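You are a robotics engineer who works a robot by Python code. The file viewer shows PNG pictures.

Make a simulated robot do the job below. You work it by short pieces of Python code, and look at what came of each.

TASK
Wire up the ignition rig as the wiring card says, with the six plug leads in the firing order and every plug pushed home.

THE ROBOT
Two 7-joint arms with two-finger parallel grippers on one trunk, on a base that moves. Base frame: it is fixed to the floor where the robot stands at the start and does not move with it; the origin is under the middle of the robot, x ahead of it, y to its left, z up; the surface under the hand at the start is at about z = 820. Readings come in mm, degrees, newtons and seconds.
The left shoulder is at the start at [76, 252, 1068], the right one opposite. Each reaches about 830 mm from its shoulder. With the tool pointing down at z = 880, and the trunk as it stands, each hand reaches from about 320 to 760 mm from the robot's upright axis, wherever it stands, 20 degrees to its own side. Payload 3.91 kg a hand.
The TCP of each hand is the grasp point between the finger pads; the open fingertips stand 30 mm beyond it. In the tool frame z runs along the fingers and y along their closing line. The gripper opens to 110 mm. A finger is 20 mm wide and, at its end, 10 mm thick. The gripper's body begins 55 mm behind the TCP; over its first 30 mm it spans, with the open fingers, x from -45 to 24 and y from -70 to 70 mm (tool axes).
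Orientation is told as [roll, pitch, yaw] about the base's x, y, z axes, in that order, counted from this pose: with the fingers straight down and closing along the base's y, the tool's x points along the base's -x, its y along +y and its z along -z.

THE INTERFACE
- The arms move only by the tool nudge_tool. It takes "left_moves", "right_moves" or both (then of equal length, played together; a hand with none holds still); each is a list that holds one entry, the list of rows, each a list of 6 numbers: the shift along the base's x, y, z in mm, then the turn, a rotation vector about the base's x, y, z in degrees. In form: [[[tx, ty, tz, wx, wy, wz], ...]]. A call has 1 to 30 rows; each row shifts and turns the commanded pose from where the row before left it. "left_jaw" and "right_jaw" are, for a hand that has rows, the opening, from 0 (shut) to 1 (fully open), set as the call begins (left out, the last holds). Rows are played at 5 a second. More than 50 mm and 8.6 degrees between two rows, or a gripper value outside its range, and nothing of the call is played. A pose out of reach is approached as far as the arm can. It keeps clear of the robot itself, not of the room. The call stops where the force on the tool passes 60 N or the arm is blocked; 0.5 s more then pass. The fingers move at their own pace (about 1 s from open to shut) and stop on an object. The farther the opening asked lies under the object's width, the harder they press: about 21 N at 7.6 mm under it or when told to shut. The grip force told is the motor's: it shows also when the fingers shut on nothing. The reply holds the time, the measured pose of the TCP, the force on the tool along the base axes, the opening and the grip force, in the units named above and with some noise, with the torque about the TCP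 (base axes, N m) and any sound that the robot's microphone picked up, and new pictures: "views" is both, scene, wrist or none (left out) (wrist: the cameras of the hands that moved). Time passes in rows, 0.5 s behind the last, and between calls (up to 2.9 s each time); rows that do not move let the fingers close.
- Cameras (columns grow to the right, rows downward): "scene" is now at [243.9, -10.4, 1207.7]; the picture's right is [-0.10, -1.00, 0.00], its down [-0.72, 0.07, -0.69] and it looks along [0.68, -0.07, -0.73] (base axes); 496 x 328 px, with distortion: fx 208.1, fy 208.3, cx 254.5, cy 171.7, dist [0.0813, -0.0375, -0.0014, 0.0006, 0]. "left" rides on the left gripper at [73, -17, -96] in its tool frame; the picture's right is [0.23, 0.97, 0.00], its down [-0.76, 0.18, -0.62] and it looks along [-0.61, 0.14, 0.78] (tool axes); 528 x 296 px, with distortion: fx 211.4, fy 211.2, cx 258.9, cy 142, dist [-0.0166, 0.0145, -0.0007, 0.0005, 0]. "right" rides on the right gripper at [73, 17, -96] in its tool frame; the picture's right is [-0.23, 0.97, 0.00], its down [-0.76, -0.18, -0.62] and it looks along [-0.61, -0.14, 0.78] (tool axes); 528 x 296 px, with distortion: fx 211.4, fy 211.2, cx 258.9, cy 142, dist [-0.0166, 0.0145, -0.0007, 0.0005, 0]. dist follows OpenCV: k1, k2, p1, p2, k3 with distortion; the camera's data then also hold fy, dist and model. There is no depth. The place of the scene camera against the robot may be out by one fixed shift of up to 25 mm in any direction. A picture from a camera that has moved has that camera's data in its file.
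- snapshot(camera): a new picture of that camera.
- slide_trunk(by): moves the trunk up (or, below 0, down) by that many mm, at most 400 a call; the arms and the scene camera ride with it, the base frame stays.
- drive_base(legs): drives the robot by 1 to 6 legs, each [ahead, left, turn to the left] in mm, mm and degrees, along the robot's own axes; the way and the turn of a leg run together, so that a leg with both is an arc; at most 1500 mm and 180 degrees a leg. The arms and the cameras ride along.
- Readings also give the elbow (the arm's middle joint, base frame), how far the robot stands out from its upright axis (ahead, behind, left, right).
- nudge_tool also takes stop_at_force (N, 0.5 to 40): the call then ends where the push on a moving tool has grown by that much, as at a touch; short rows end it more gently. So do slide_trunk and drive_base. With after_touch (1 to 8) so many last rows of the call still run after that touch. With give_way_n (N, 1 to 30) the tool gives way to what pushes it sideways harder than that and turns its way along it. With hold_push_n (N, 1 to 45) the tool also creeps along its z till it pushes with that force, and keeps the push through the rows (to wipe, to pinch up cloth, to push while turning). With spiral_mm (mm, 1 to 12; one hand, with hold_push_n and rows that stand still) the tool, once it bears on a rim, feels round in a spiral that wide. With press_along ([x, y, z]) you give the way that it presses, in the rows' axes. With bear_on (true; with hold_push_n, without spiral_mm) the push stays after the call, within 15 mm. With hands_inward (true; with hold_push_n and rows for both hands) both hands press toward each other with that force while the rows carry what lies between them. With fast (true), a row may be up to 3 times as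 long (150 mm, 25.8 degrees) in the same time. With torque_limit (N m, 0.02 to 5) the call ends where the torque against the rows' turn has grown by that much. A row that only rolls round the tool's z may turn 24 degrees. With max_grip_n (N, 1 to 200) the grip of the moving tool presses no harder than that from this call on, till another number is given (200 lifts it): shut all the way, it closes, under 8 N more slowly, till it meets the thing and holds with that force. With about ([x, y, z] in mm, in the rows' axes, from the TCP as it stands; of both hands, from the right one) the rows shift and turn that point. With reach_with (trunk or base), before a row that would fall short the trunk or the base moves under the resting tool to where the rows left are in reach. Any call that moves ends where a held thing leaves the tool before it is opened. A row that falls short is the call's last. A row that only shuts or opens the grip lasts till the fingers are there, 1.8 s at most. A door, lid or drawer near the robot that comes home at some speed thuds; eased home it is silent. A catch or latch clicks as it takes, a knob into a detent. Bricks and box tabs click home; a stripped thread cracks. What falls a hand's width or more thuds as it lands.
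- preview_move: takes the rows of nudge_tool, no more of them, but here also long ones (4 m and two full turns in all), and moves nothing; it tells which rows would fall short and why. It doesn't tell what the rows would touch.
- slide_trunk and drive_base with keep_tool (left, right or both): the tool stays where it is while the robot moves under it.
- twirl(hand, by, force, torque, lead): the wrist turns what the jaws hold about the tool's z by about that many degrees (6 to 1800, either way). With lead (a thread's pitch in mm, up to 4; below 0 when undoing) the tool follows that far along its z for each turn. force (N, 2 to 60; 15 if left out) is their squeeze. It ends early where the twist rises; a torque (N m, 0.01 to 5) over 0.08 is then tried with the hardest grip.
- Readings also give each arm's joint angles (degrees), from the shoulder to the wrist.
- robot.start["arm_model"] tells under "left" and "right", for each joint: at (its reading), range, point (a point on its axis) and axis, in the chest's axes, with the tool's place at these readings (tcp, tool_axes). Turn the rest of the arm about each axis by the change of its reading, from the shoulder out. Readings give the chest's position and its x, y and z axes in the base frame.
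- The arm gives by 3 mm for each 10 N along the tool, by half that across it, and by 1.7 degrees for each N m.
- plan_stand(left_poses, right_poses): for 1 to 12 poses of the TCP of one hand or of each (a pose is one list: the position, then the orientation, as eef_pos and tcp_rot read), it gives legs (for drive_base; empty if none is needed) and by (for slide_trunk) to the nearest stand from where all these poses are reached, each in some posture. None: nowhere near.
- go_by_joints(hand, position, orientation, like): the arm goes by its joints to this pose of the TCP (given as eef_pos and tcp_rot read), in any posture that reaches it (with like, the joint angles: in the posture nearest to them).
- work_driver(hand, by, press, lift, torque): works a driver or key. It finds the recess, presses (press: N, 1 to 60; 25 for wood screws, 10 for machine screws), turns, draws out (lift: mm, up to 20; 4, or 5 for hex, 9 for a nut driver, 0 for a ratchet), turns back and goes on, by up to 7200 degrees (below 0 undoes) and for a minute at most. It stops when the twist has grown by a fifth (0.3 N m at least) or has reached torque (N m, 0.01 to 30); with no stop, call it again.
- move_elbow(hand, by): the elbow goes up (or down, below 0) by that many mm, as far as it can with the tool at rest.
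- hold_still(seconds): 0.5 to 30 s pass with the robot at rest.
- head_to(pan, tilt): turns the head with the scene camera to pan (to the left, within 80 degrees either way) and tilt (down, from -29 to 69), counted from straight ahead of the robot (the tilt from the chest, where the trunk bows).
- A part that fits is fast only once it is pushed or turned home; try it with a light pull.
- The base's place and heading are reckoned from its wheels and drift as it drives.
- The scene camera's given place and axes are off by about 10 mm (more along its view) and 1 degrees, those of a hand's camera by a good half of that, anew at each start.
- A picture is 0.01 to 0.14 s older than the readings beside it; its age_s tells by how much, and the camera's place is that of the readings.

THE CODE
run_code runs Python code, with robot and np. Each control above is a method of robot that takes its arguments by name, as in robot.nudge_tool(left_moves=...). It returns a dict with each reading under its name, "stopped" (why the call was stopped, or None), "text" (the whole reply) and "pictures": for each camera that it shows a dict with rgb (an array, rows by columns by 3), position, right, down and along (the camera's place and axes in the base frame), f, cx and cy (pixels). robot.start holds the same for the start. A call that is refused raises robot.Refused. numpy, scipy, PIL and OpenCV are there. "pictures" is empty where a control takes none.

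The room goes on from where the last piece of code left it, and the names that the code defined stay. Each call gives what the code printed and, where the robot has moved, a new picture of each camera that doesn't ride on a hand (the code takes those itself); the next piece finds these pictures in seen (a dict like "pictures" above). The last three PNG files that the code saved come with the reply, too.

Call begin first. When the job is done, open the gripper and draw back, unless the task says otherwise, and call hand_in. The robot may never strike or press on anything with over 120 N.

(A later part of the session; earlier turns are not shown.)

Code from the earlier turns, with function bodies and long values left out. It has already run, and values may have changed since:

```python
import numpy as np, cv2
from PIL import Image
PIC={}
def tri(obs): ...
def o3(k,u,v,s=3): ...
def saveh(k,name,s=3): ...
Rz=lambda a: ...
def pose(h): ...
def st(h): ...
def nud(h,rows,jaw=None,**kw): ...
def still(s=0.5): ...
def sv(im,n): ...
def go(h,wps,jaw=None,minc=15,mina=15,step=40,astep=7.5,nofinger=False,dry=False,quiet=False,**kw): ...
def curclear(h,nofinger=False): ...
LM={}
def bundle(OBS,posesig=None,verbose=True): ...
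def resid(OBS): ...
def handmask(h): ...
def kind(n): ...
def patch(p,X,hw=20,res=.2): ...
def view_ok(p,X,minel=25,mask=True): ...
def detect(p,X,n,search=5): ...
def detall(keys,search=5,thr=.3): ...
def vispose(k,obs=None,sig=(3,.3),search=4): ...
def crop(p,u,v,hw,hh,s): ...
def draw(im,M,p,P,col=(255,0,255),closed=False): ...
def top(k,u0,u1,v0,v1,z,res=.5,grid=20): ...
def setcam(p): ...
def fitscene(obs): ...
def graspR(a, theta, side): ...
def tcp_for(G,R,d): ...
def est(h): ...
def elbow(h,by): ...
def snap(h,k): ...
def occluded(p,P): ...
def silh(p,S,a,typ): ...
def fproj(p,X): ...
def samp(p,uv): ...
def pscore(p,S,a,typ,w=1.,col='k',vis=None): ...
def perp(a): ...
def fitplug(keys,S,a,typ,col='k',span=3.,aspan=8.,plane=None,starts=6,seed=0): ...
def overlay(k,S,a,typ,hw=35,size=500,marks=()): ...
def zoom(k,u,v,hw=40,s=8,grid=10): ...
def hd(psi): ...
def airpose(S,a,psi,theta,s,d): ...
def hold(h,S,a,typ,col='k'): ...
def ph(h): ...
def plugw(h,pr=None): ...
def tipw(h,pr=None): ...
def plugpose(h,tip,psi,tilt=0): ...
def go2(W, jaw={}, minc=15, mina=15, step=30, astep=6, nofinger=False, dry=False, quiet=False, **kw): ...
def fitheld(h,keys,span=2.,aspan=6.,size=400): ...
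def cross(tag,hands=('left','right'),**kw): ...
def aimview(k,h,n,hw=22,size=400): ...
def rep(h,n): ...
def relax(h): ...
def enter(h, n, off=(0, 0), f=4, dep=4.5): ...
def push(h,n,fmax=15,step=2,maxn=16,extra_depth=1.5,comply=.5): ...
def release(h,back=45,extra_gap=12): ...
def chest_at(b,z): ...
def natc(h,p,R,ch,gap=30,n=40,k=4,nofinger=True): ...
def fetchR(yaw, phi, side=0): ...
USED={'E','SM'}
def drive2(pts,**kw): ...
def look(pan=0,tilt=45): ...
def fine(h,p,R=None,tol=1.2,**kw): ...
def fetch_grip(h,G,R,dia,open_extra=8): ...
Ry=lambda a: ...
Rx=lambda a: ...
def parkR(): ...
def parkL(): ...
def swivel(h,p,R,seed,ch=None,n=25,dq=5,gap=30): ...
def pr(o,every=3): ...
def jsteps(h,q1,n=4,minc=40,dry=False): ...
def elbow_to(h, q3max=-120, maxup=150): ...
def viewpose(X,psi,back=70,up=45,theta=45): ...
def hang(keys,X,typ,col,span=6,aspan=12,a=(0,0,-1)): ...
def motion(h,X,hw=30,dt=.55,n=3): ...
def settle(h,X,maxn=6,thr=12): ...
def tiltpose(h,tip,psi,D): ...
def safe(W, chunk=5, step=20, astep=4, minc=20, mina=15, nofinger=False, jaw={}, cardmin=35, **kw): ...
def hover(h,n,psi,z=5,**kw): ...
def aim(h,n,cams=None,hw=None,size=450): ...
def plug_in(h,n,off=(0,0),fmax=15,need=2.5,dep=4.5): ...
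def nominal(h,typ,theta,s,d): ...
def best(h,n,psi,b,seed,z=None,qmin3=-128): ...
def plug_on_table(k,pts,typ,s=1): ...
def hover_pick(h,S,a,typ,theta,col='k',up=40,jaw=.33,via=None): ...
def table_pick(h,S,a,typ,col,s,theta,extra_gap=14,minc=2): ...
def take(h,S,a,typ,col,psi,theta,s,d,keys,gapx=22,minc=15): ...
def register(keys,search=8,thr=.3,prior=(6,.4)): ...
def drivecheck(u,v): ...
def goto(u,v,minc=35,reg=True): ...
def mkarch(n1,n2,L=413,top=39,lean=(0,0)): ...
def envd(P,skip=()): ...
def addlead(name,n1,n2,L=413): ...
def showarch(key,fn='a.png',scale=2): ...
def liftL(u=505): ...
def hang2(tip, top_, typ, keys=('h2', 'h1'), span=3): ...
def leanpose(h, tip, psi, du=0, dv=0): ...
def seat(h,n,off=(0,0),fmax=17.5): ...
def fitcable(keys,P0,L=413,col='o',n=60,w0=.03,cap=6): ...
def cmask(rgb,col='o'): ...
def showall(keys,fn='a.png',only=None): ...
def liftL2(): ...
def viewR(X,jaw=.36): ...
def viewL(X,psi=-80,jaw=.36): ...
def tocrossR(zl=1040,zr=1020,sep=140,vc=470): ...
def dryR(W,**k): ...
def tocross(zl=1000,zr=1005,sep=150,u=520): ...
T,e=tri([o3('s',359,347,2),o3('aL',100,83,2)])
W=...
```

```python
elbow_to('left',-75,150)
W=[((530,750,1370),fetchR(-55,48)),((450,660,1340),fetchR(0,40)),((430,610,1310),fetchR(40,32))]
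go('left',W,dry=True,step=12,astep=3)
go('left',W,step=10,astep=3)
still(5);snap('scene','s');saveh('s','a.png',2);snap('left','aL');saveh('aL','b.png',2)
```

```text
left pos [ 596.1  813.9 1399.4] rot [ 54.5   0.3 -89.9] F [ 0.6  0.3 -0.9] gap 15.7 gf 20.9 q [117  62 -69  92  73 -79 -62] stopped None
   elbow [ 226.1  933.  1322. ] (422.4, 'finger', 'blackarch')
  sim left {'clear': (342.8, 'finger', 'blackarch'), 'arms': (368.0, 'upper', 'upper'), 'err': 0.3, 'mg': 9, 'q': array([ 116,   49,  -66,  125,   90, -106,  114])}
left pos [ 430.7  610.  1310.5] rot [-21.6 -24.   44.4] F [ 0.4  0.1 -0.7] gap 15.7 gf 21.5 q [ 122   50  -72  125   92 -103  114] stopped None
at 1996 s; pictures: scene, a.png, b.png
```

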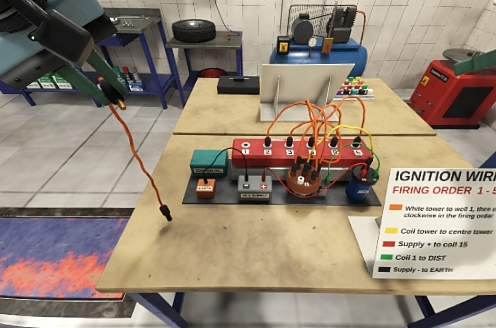

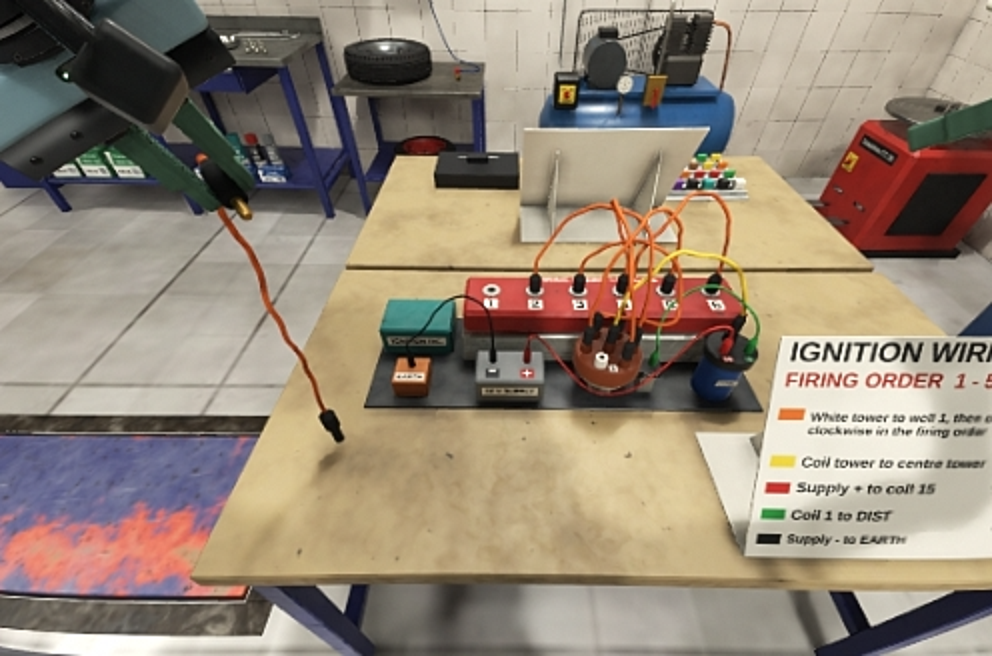

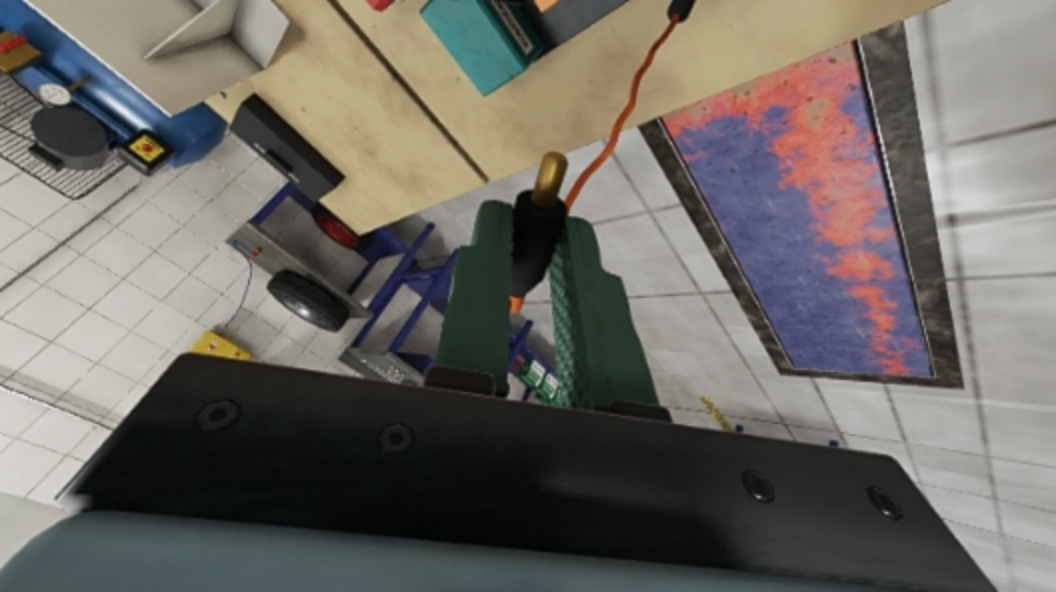

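```python
T,e=tri([o3('s',327,411,2),o3('aL',677,18,2)]);off=T-pose('left')[0];print('cone end',T,e,off)
drive2([(40,345)],stop_at_force=5)
h0=np.array([485,720,910.])-off;print(h0)
go('left',[(h0,fetchR(45,32))],step=6,astep=3)
still(4)
W=[((420,630,1272),fetchR(48,28)),((435,520,1235),fetchR(52,24)),((450,395,1145),fetchR(55,15)),((460,300,1015),fetchR(58,5)),((465,262,905),fetchR(60,0)),((465,255,865),fetchR(60,0))]
go('left',W,dry=True,step=15,astep=3,nofinger=True)
go('left',W[:3],step=12,astep=3,nofinger=True);snap('scene','s');saveh('s','b.png',2)
go('left',W[3:],step=12,astep=3,nofinger=True);snap('scene','s');saveh('s','a.png',2)
```

```text
cone end [528.6 682.1 902.9] [2.2, 2.2] [  97.9   71.8 -407.5]
base [ 43.  345.9  -0.4] None
[ 387.1  648.2 1317.5]
left pos [ 386.1  648.2 1315.2] rot [-23.6 -22.1  49.6] F [-0.   0.4 -0.3] gap 15.7 gf 21.4 q [ 122   68  -66  130   97 -104  107] stopped None
  sim left {'clear': (52.4, 'body', 'cap'), 'arms': (254.2, 'wrist', 'body'), 'err': 0.5, 'mg': 11, 'q': array([ 79,  -6, -99,  65,  74, -76, 135])}
left pos [ 450.4  394.3 1144. ] rot [-12.6  -8.4  56.2] F [-0.5 -0.  -1.5] gap 15.7 gf 20.8 q [106  23 -84 112  84 -95 143] stopped None
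left pos [465.8 254.4 865.3] rot [-0.2  0.  60.3] F [-1.5 -0.1  0.6] gap 15.7 gf 20.7 q [ 79  -6 -99  65  74 -76 135] stopped None
at 2018 s; pictures: scene, b.png, a.png
```

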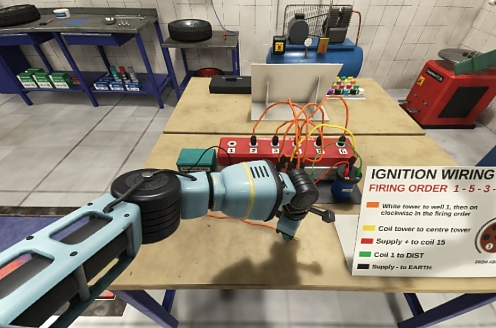

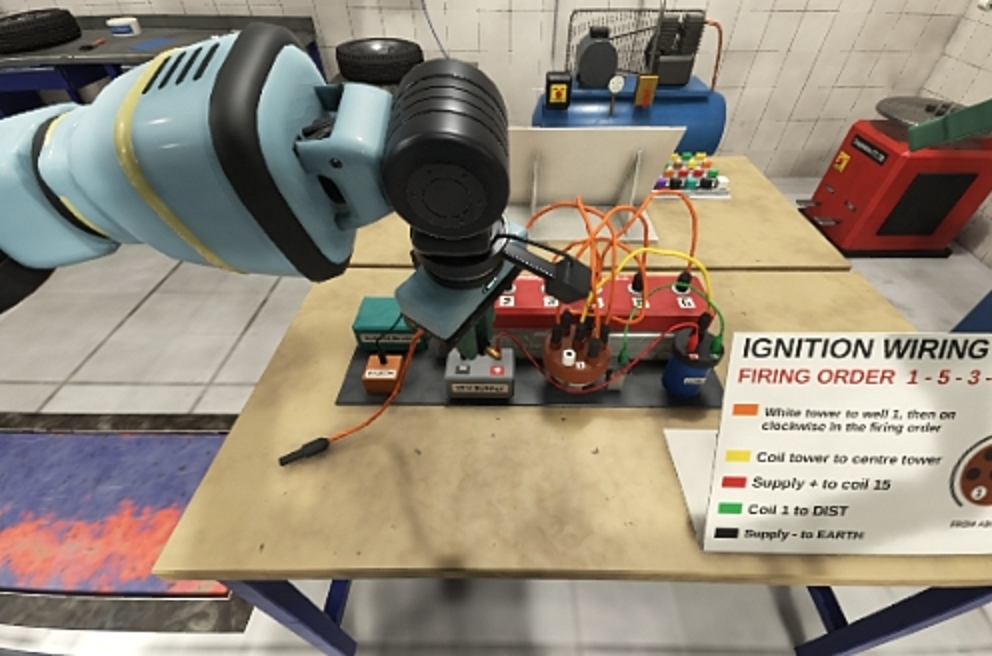

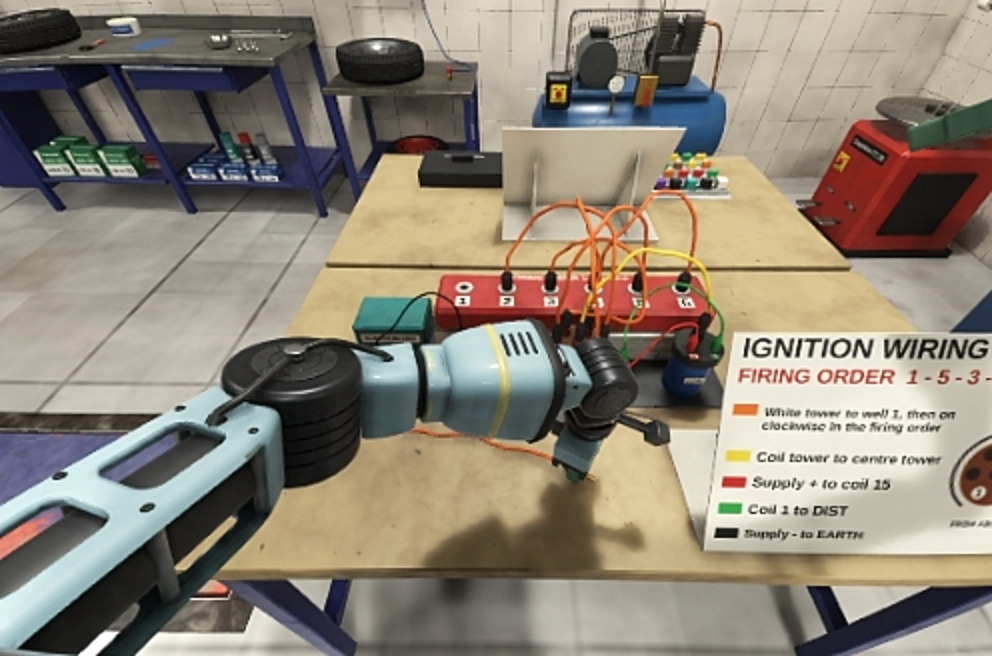

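```python
go('left',[((425,215,862),fetchR(62,0))],step=10,astep=3,nofinger=True)
nud('left',[[0,0,-1.5,0,0,0]]*8,stop_at_force=2.5);st('left')
nud('left',[[0]*6]*4,jaw=.3)
pL,RL=pose('left')
safe([{'left':(pL+[0,10,70],RL)},{'left':((460,420,1080),fetchR(20,10))},{'left':((520,680,1150),(0,-20,-50))}],step=25,astep=5,chunk=8,nofinger=True)
goto(105,370,reg=False);still();snap('scene','s');saveh('s','a.png',2)
```

```text
left pos [424.8 216.2 863.3] rot [ 0.3  0.1 62. ] F [0.3 0.6 0.1] gap 15.7 gf 20.7 q [  78  -11 -100   65   74  -76  143] stopped None
   >> stopped in row 6 (left hand): the force on the tool changed by as much as was asked; the commanded pose now lies on the row's line, as far along as the tool got
left pos [425.2 215.4 855.6] rot [ 0.3  0.2 62. ] F [ 1.1 -0.1 -0.3] gap 15.7 gf 21.3 q [  78  -12 -100   64   73  -76  142] stopped stopped in row 6 (left hand): the force on the tool changed by as much as was asked; the commanded pose now lies on the row's line, as far along as the tool got
left pos [ 517.5  680.1 1146.1] rot [ -0.1 -20.3 -49.7] F [ 0.6  0.2 -0.1] gap 33.2 gf 0.1 q [104  66 -83 102  99 -80 -12] stopped None
      (244.7, 'body', 'blackarch')
  drive clear (159.9, 'finger', 'blackarch', 'left')
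base [105.6 369.   -0.3] None
at 2033 s; pictures: scene, a.png
```

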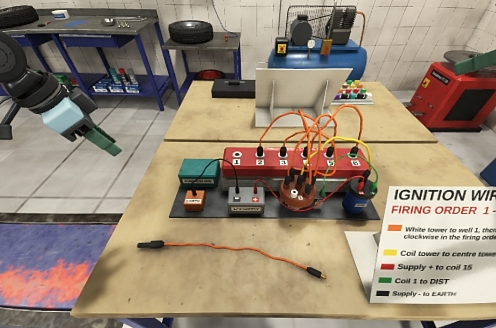

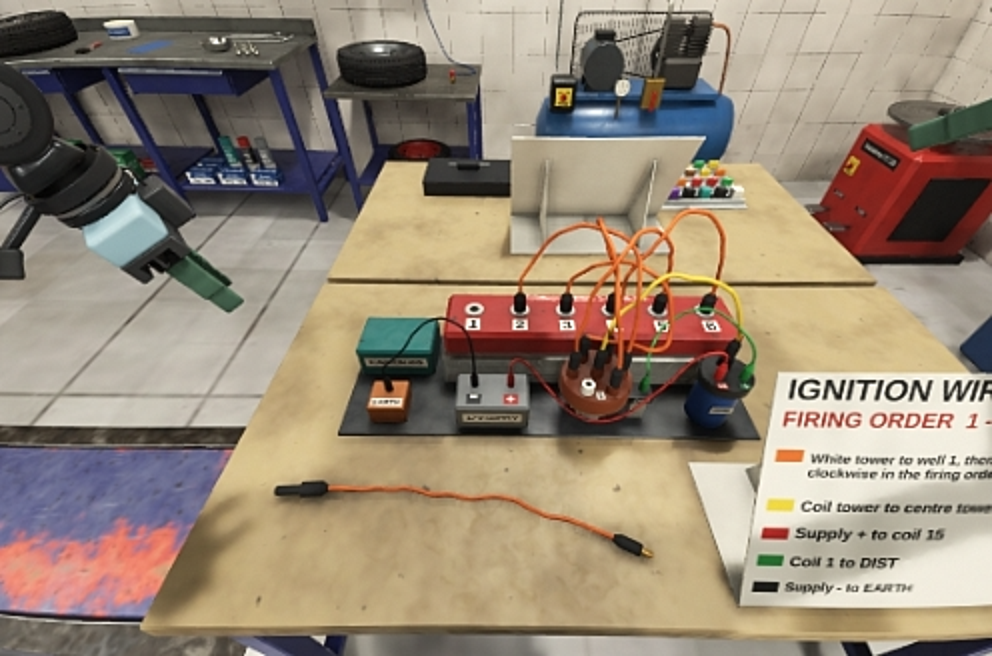

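```python
register(['s'],search=10)
S0,a0=plug_on_table('s',[(274,491),(329,488)],'boot',2)
S0,a0=fitplug(['s'],S0,a0,'boot','k',span=4,aspan=6,plane=np.array([0,0,1.]));print(S0,np.round(a0,3).tolist())
a1=Rz(-3)@a0;G=S0-18*a0;R=graspR(a1,47,[0,0,1]);p=tcp_for(G+6*a1+[0,0,40],R,0)
W=[((510,690,1060),(0,5,-75)),(p+[0,0,60],R),(p,R),(p-[0,0,45],R)]
go('left',W,dry=True,nofinger=True,step=35,astep=7)
safe([{'left':w} for w in W[:-1]],jaw={'left':.38},nofinger=True,step=30,astep=6,chunk=8,minc=12)
still();snap('left','k1')
S,a=fitplug(['k1'],S0,a0,'boot','k',span=4,aspan=6,plane=np.array([0,0,1.]));print(S,np.round(a,3).tolist())
sv(overlay('k1',S,a,'boot',size=600,hw=60),'a.png')
```

```text
register: too few 1
[499.2 680.9 831. ] [-0.042, 0.999, 0.0]
  sim left {'clear': (37.5, 'body', 'table'), 'arms': (368.0, 'upper', 'upper'), 'err': 0.0, 'mg': 5, 'q': array([  83,   29, -116,   95,   59, -100,  -14])}
left pos [501.4 650.3 893.1] rot [ -0.1  42.9 -90.5] F [-0.2 -0.3  0.3] gap 41.4 gf 0.1 q [  93   30 -121  101   67 -100  -12] stopped None
      (67.8, 'body', 'earth')
[501.  682.7 831. ] [-0.049, 0.999, 0.0]
at 2038 s; pictures: scene, a.png
```

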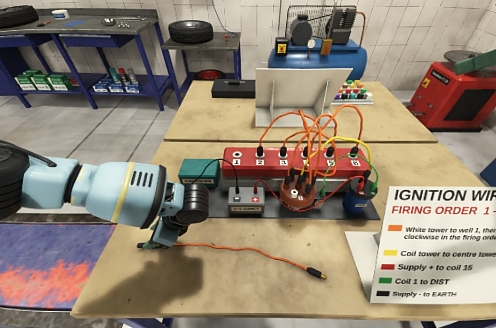

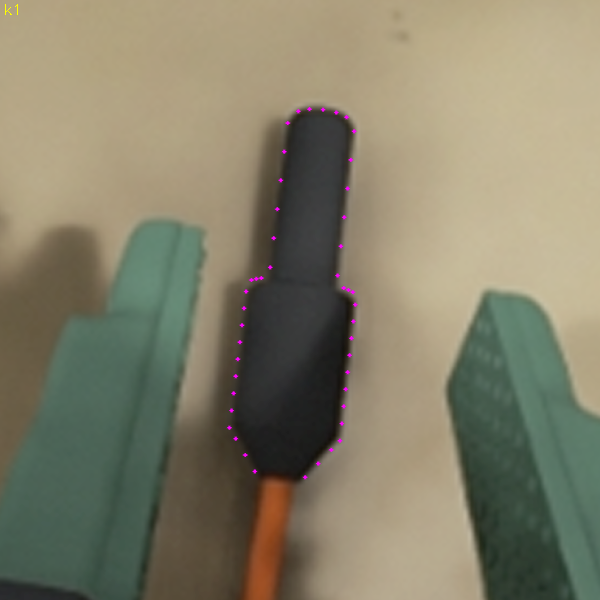

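```python
table_pick('left',S,a,'boot','k',18,47,extra_gap=16,minc=5)
safe([{'left':((495,620,960),(0,25,-88))},{'left':((485,570,1080),(0,-2,-85))},{'left':((485,540,1220),(0,-25,-85))}],step=15,astep=4,chunk=8,nofinger=True,minc=10)
go('left',[((490,535,1335),(0,-30,-85))],step=8,astep=3)
still();snap('scene','s');register(['s'],search=5)
viewR(np.array([490,405,965.]))
```

```text
>> stopped in row 7 (left hand): the force on the tool changed by as much as was asked; the commanded pose now lies on the row's line, as far along as the tool got
   at [ 0.2  0.2 -0.1]
left pos [502.6 650.3 850.8] rot [  0.3  42.9 -87. ] F [ 0.1 -0.4  0.5] gap 20.8 gf 20.8 q [  87   27 -121   93   65  -97  -11] stopped None
  held left boot S [10.7  0.  36.9] theta 47.1
left pos [ 483.2  539.5 1221.5] rot [  0.1 -24.9 -84.9] F [-0.4  0.5 -0.7] gap 20.8 gf 21.3 q [111  54 -78 117 114 -82 -19] stopped None
      (273.8, 'body', 'blackarch')
left pos [ 490.9  535.6 1335.6] rot [ -0.4 -30.1 -84.7] F [-0.7  0.1 -0.5] gap 20.8 gf 21.1 q [121  49 -73 103 125 -90 -19] stopped None
register: too few 1
right pos [ 455.   326.6 1027.7] rot [  0.  -41.9  65.3] F [-0.9  0.3 -0.2] gap 39.3 gf 0.2 q [  97   43 -107  131   52  -41   38] stopped None
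      (111.3, 'body', 'a4')
  motion [23.9, 23.1] 5
at 2091 s; pictures: scene, b.png, c.png
```

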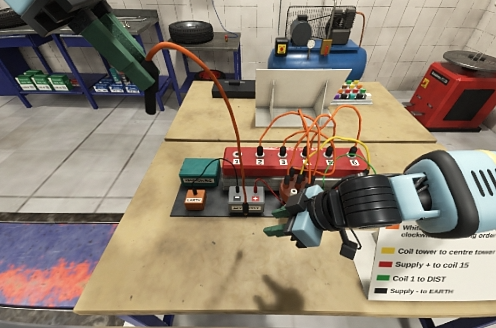

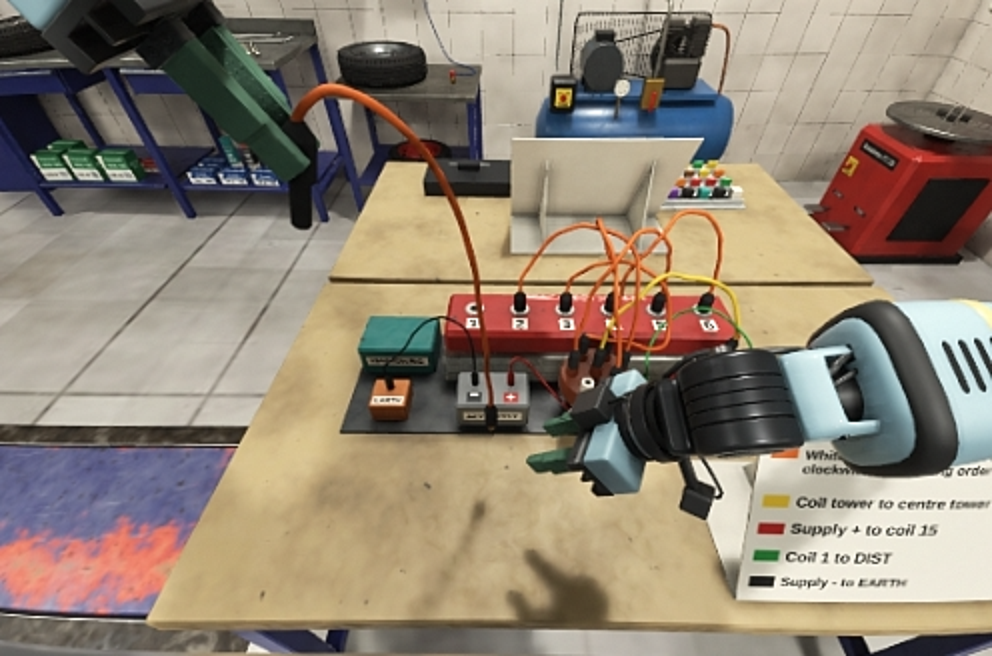

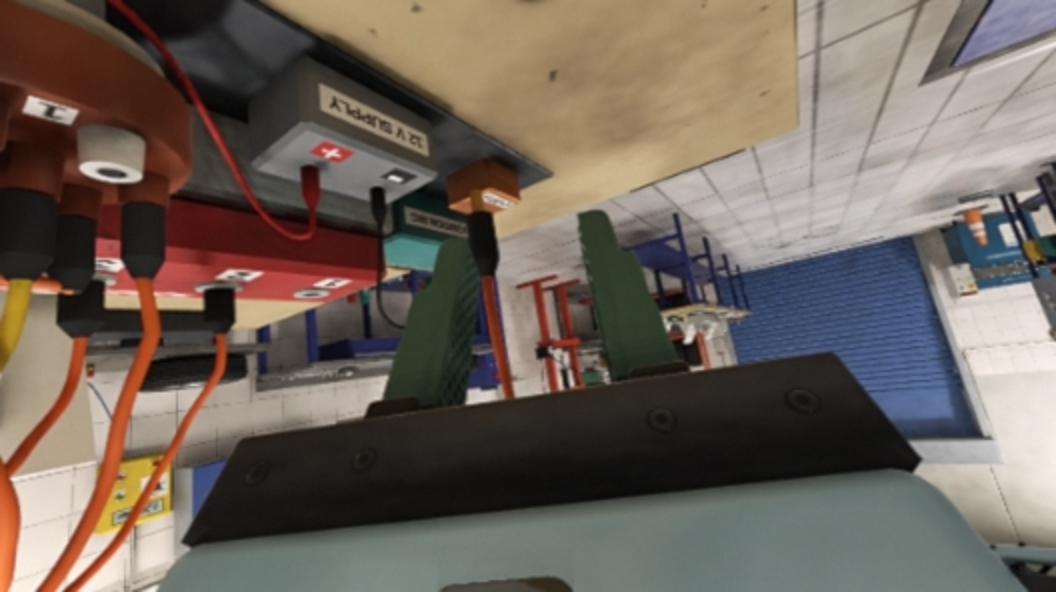

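```python
X,e=tri([o3('h2',491,415,2),o3('h1',483,238,2)]);print(X,e)
p,R=viewpose(X,65,back=55,up=40,theta=42);go('right',[(p,R)],step=15,quiet=True)
settle('right',X,maxn=8)
snap('scene','h2');snap('right','h1')
S,a=hang(['h1','h2'],X,'tow','k',span=4,aspan=5);saveh('h1','b.png',2)
```

```text
[527.1 404.  972.3] [0.3, 0.3]
  motion [4.0, 10.3] 1
  plug S [526.1 404.2 957.3] a [-0.05, -0.037, -0.998]
at 2098 s; pictures: scene, a.png, b.png
```

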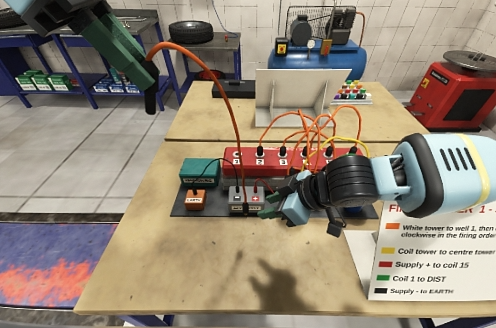

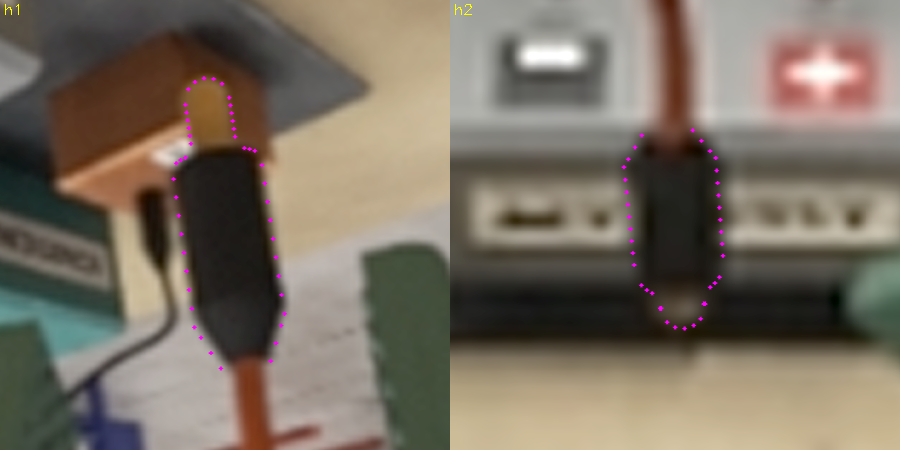

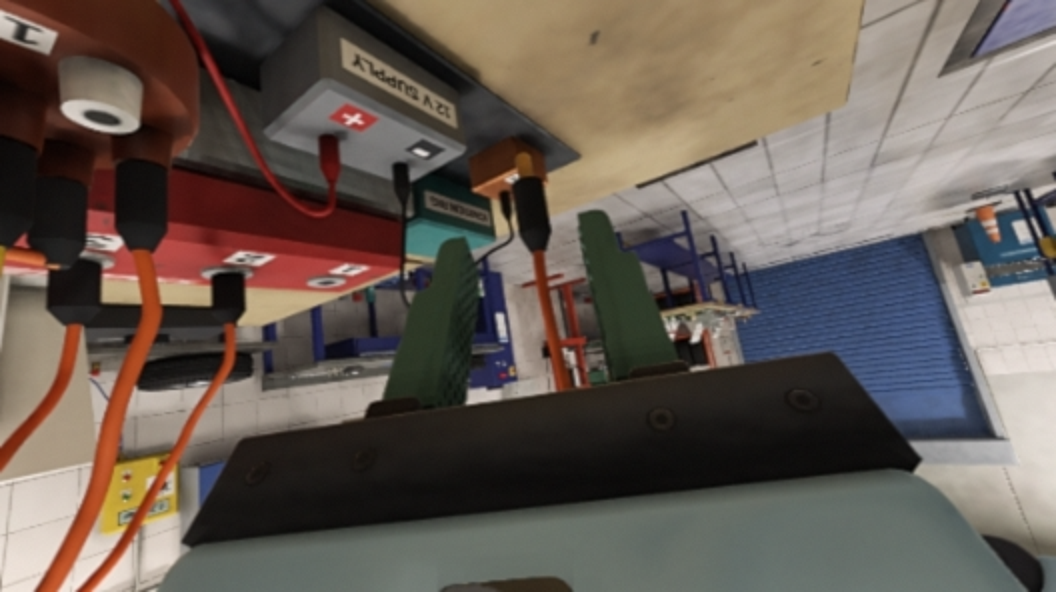

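```python
take('right',S,a,'tow','k',65,42,19,7,['h1','h2'],minc=20)
tocross(1050,1070,140,515)
```

```text
plug S [526.6 404.2 957.2] a [-0.049, -0.039, -0.998]
right pos [523.  390.2 993.4] rot [  1.8 -39.2  64.1] F [-1.   0.8  0. ] gap 16.2 gf 21.0 q [  97   27 -109  110   63  -36   31] stopped None
  held right tow S [11.9  0.  37. ] theta 42.4
left pos [ 516.4  597.5 1138.9] rot [ -8.7 -42.7 -51.6] F [ 0.6  0.1 -0.2] gap 20.8 gf 21.1 q [ 94  72 -81 123 104 -53  -8] stopped None
      (201.2, 'body', 'blackarch')
right pos [ 511.1  347.7 1121.7] rot [  8.  -37.4  46.7] F [-0.5 -0.2  0. ] gap 16.2 gf 21.1 q [ 110   36 -100  121   77  -49   43] stopped None
      (99.6, 'body', 'a4')
left pos [ 510.2  554.2 1120.3] rot [ -8.1 -41.3 -42.2] F [ 0.2 -0.3 -0.3] gap 20.8 gf 21.0 q [ 96  67 -86 130  83 -50  20] stopped None
      (185.7, 'body', 'blackarch')
right pos [ 512.4  387.9 1122. ] rot [  7.1 -36.5  40.4] F [0.4 0.3 0.1] gap 16.2 gf 21.0 q [110  27 -99 119  70 -54  58] stopped None
      (120.3, 'body', 'a4')
  held left boot S [11.3 -0.  36. ] theta 46.5
  held right tow S [11.6  0.  37.6] theta 40.3
at 2111 s; pictures: scene, c.png, a.png, b.png
```

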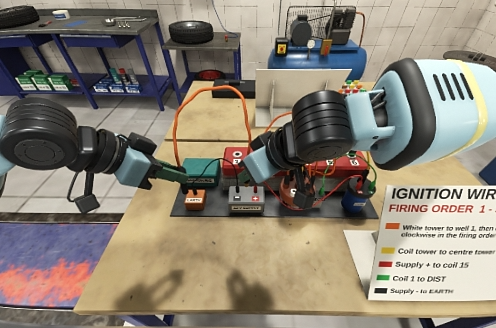

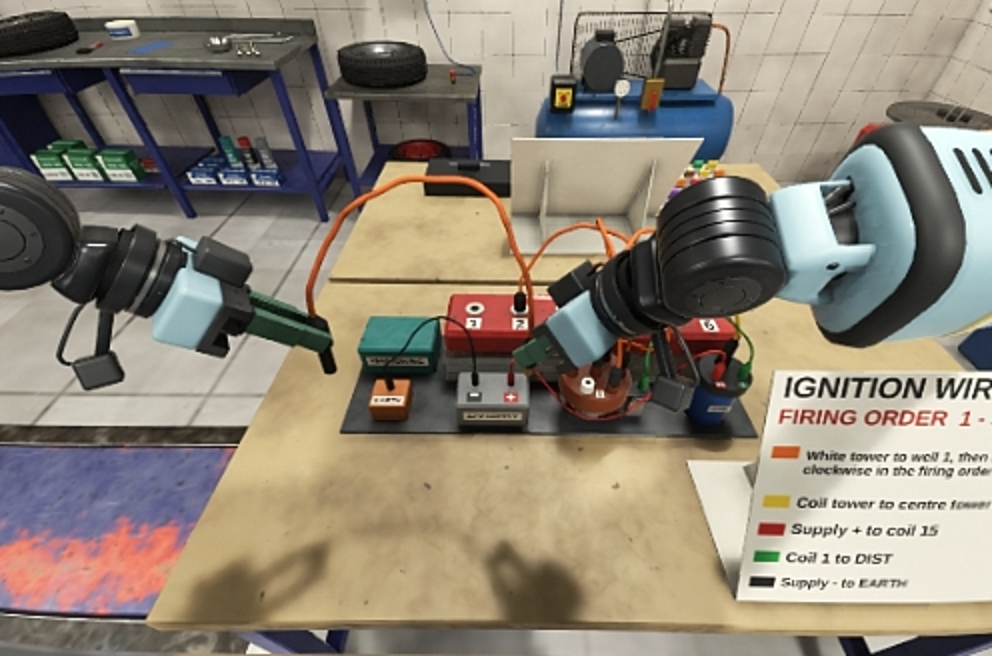

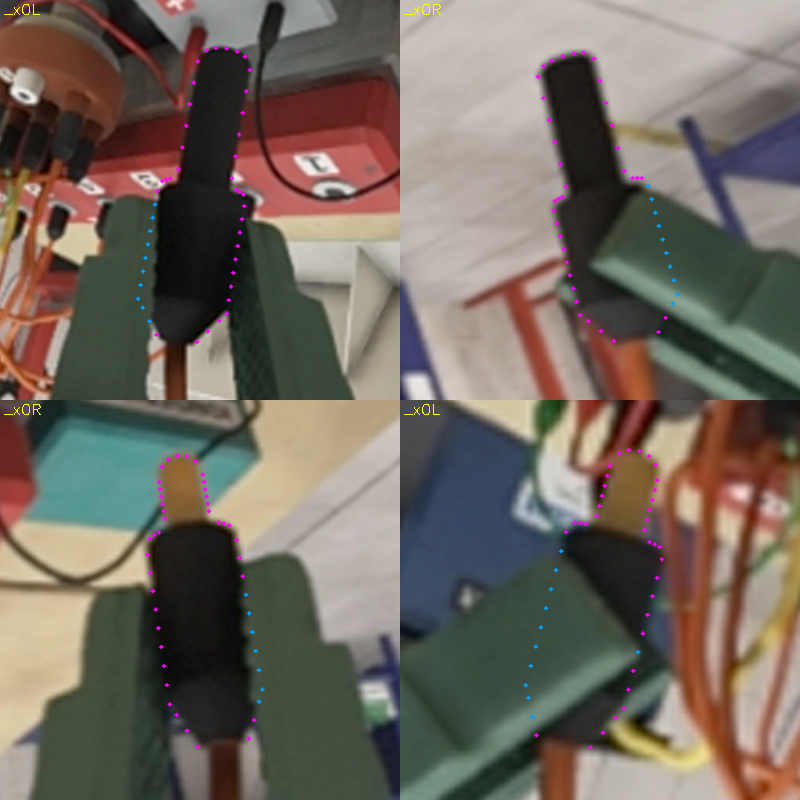

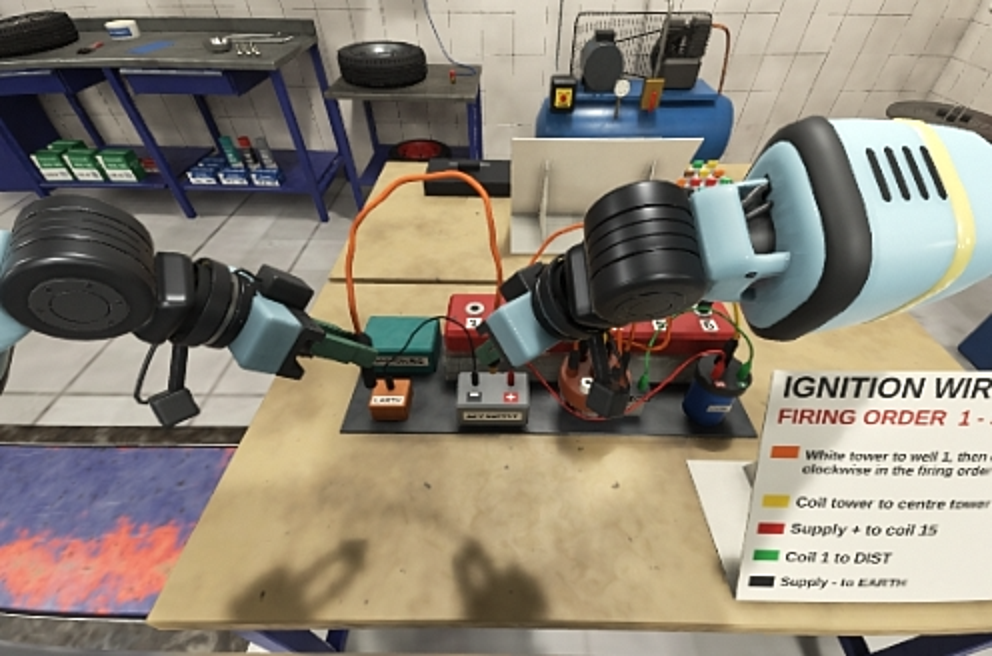

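```python
safe([{'left':plugpose('left',(580,540,1065),-65),'right':plugpose('right',(480,330,1050),18)}],step=15,astep=3,chunk=10)
goto(175,390,reg=False)
IGN={'ag','a3','ay','a6','a2','a4','a5'}
safe([{'left':plugpose('left',LM['W1']+[-20,40,100],-85),'right':plugpose('right',(565,285,1010),0)},
      {'left':plugpose('left',LM['W1']+[0,0,30],-92),'right':plugpose('right',(585,262,972),-6)}],step=15,astep=3,chunk=6,minc=10,nofinger=True)
still();snap('scene','s');snap('left','aL');snap('right','aR')
for k in('s','aL','aR'):
    p=setcam(PIC[k])
    for n in('W1','T1'):
        if view_ok(p,LM[n],18):
            Y,c=detect(p,LM[n],n,10);print(k,n,np.round(Y-LM[n],1),round(c,2),occluded(p,LM[n][None])[0])
saveh('s','a.png',2);saveh('aL','b.png',2);saveh('aR','c.png',2)
```

```text
left pos [ 572.4  556.  1132.1] rot [ -0.3 -46.4 -64.8] F [ 1.   0.3 -0.7] gap 20.8 gf 21.5 q [ 94  62 -84 112 103 -48 -19] stopped None
      (158.1, 'body', 'blackarch')
right pos [ 464.1  326.6 1103.6] rot [ -0.1 -40.3  18.2] F [-0.7 -1.3 -0.9] gap 16.2 gf 20.5 q [ 111   27 -103  137   51  -80   98] stopped None
      (164.9, 'body', 'a4')
  drive clear (99.1, 'finger', 'blackarch', 'left')
base [172.2 393.2  -0. ] None
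left pos [ 773.6  459.8 1044.8] rot [ -0.3 -46.7 -91.9] F [-0.1 -0.  -0.3] gap 20.6 gf 21.4 q [ 85  20 -77  51 118 -69 -71] stopped None
      (71.2, 'body', 'blackarch')
right pos [ 571.4  261.9 1024.6] rot [ -0.  -40.2  -6.2] F [ 0.6  0.4 -0.1] gap 16.2 gf 20.5 q [ 101   33 -111  132   40  -88  113] stopped None
      (86.9, 'fore', 'card')
s W1 [1.4 4.4 0. ] 0.01 False
s T1 [2.8 1.5 0. ] 0.73 True
aL W1 [3.2 3.1 0. ] 0.41 False
aL T1 [1.9 3.  0. ] 0.07 False
aR T1 [2.3 3.8 0. ] 0.02 False
at 2120 s; pictures: scene, a.png, b.png, c.png
```

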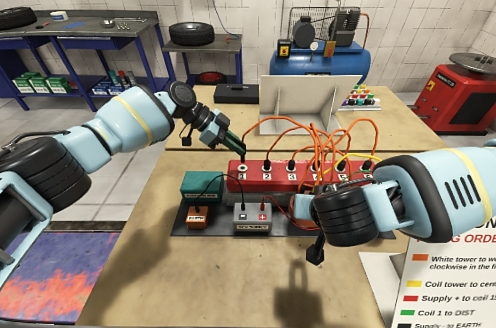

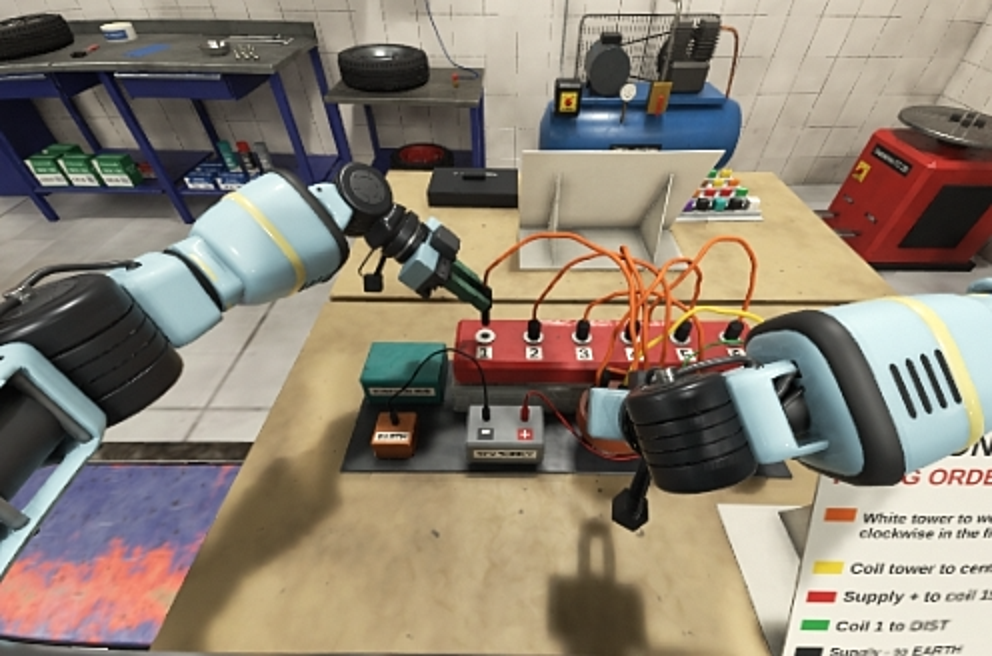

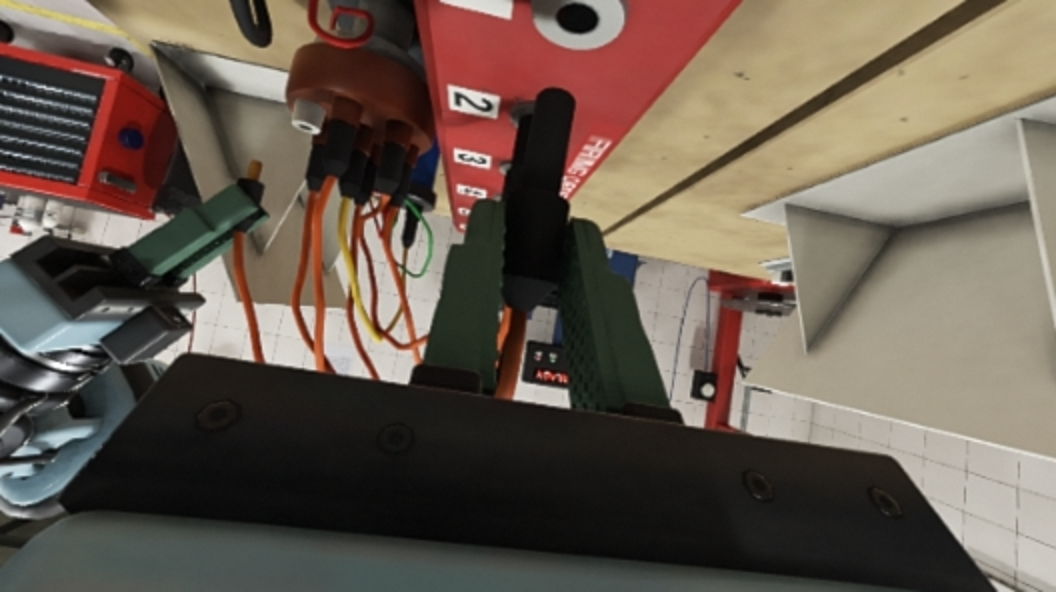

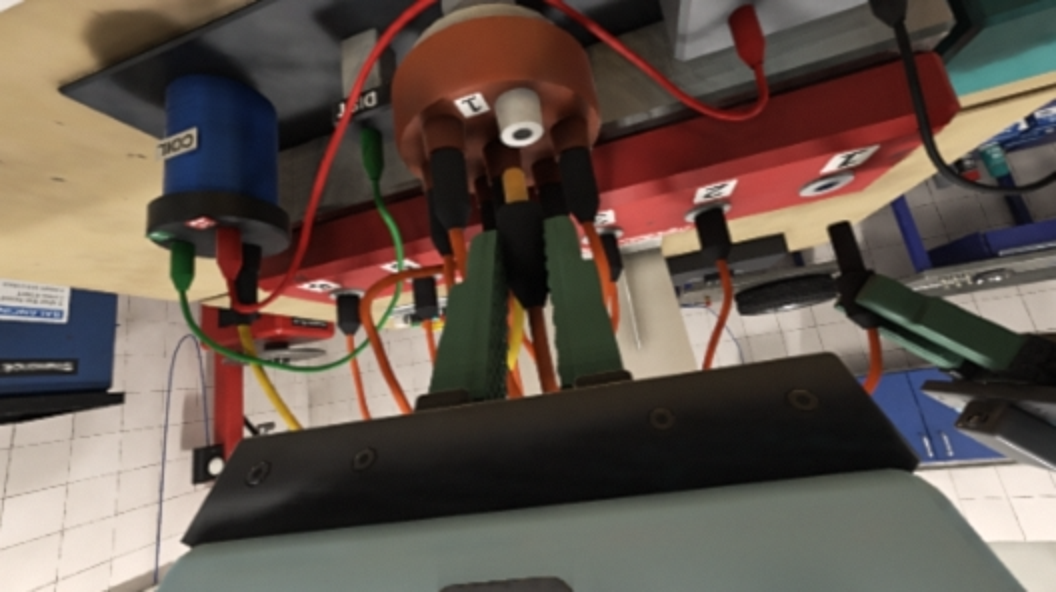

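```python
register(['aR','aL','s'],search=5)
go('right',[plugpose('right',LM['T1']+[-8,1,9],-6),plugpose('right',LM['T1']+[0,0,6],-6)],step=6,nofinger=True,minc=8,stop_at_force=3)
fine('right',*plugpose('right',LM['T1']+[0,0,5],-6));still();aim('right','T1',cams=('right','left'));Image.open('a.png').save('b.png')
hover('left','W1',-92,minc=10);aim('left','W1')
```

```text
register [-0.16, -1.78, -2.63] n {'aR': 1, 'aL': 0, 's': 1} pic corr [[-0.0, -0.0, -0.0], [0.0, -0.0, 0.0], [0.1, -0.1, 0.1]] base [170.7 390.6  -0.2]
right pos [597.7 259.9 997.1] rot [  0.2 -40.1  -6.3] F [0.5 0.7 0.3] gap 16.2 gf 20.9 q [  99   32 -113  126   38  -83  111] stopped None
   own pic: tip- T1 [-0.1  0.8  5.5] F [0.1 0.2 0.5]
left pos [ 773.2  456.8 1021.1] rot [  0.4 -46.7 -92.6] F [-0.6 -0.2 -1.2] gap 20.6 gf 20.9 q [ 84  19 -78  48 120 -68 -74] stopped None
      (51.9, 'body', 'blackarch')
   own pic: tip- W1 [ 0.6 -1.   5.4] F [ 0.1 -0.2 -1.1]
at 2124 s; pictures: scene, b.png, a.png
```

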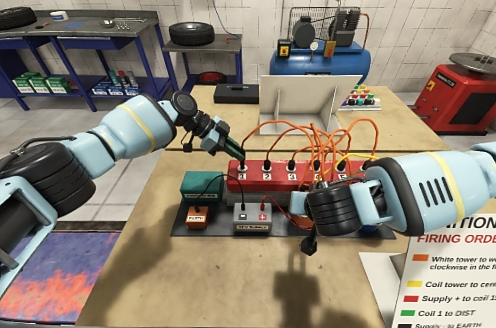

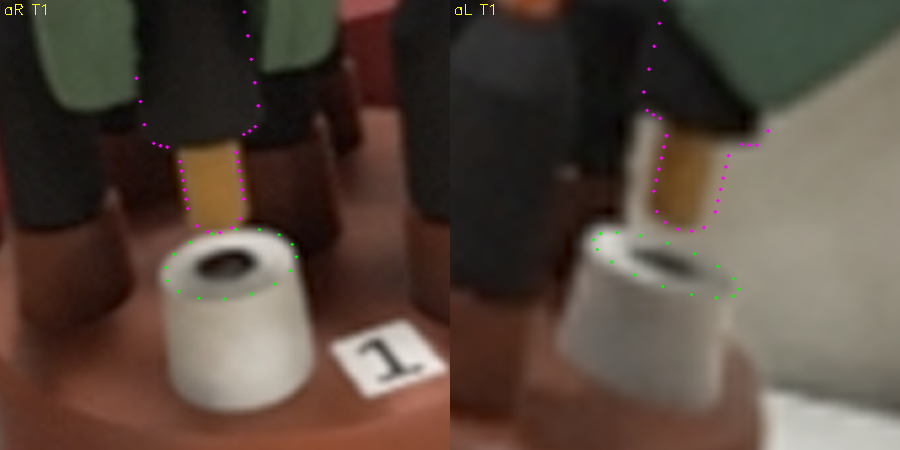

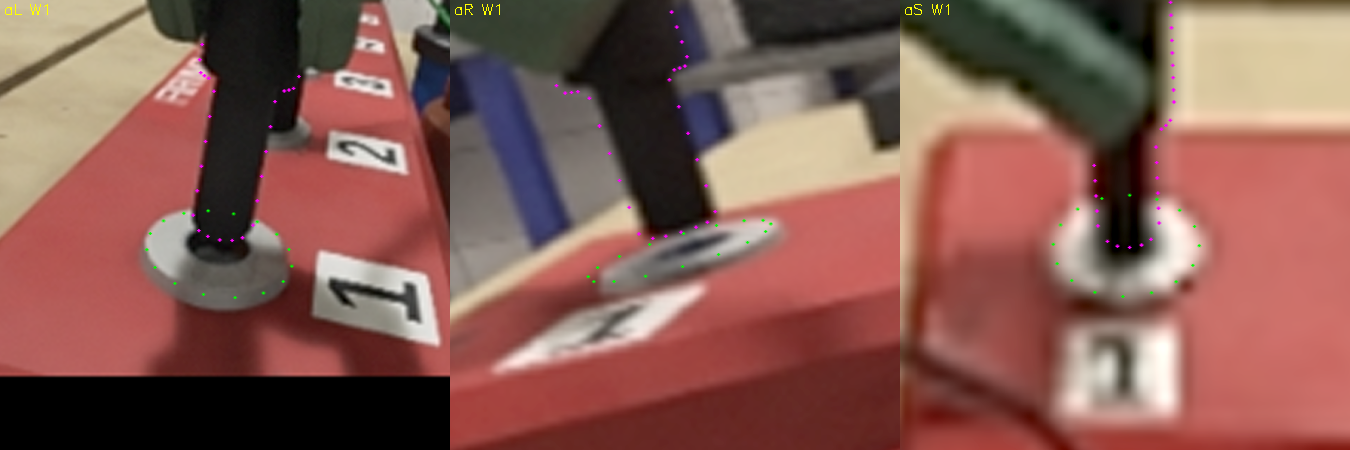

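```python
ok=seat('left','W1',(.5,-1.2),fmax=19);aim('left','W1',cams=('left','right'));Image.open('a.png').save('b.png')
if ok:
    relax('left');USED.add('W1')
    ok=seat('right','T1',(0,.7),fmax=19);aim('right','T1',cams=('right','left'))
    if ok:relax('right');USED.add('T1')
```

```text
tip- W1 [ 1.4 -2.   3.3] F [ 0.2  0.1 -0.2] gap 20.6
   tip- W1 [ 0.2 -1.5 -7.3] F [-0.6  2.9 -0.8] gap 20.6
   tip- W1 [ 0.1 -1.3 -8.5] F [0.3 3.1 1.2] gap 20.6
   tip- W1 [  0.1  -0.8 -11.6] F [-0.4  2.6  1.7] gap 20.6
   tip- W1 [  0.5  -1.9 -12.7] F [-1.6  1.8  4.2] gap 20.6
   tip- W1 [  0.9  -0.1 -16.1] F [-1.2  2.3  4.3] gap 20.6
   tip- W1 [ -0.4  -0.3 -17.8] F [-0.   0.8  3.7] gap 20.6
   tip- W1 [ -0.   -0.1 -20.3] F [-1.2  2.   5.5] gap 20.6
   tip- W1 [ -0.3  -0.8 -20.5] F [0.1 2.8 8.2] gap 20.6
   tip- W1 [ -0.5  -0.8 -21.4] F [-2.7  3.  10.7] gap 20.6
   tip- W1 [ -0.3  -0.2 -22.4] F [-2.2  3.  13. ] gap 20.6
   tip- W1 [ -0.1  -1.3 -24.9] F [-2.   0.4 10.4] gap 20.6
   tip- W1 [ -0.3  -1.  -27. ] F [-0.1  0.9 11.9] gap 20.6
   tip- W1 [ -0.5  -0.4 -29.3] F [-1.5  0.5 12.4] gap 20.6
   tip- W1 [ -0.6  -0.6 -30.2] F [-1.   0.8 10.9] gap 20.6
   tip- W1 [ -0.2  -1.  -32.3] F [-1.9  2.5 11.2] gap 20.6
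   >> heard: snap
   tip- W1 [ -0.   -1.7 -34.1] F [ 0.6  2.  12.2] gap 20.6
   tip- W1 [ -0.7  -0.3 -35.6] F [-1.6  2.3 13.3] gap 20.6
   tip- W1 [ -0.5  -0.4 -35.3] F [-2.3  2.1 16.8] gap 20.6
   tip- W1 [ -0.4  -1.1 -35.4] F [-0.2  4.2 21.9] gap 20.6
snap True (36.5, 'body', 'blackarch')
   own pic: tip- W1 [  0.1  -1.1 -35.6] F [-0.2  4.2 21.9]
   relaxed F [ 0.9 -3.5  3.9]
   tip- T1 [-1.   1.1  1.8] F [-0.2 -0.1 -1. ] gap 16.2
   tip- T1 [-1.2  0.6 -4.1] F [1.4 0.4 2.4] gap 16.2
   tip- T1 [-0.6  0.1 -6.3] F [ 1.4 -0.5  4.7] gap 16.2
   tip- T1 [-0.1 -0.3 -8.6] F [ 0.4 -0.4  5.1] gap 16.2
   tip- T1 [-0.6  0.3 -9.5] F [ 0.8 -0.9  8.2] gap 16.2
   tip- T1 [-0.2  0.1 -9.8] F [-0.3 -0.4 10.9] gap 16.2
   tip- T1 [ -0.6   0.5 -10.3] F [-1.1 -1.2 12.3] gap 16.2
   tip- T1 [ -0.6   0.6 -11.4] F [-0.4 -1.1 15.4] gap 16.2
   >> heard: snap
   tip- T1 [ -0.1   0.  -15.9] F [-0.7 -2.1 12.9] gap 16.2
   tip- T1 [ -0.3  -0.1 -16.1] F [-1.5 -2.6 19.4] gap 16.2
snap True (51.1, 'fore', 'card')
   own pic: tip- T1 [ -0.3   0.  -16. ] F [-1.5 -2.6 19.4]
   relaxed F [2.8 0.1 4.3]
at 2164 s; pictures: scene, b.png, a.png
```

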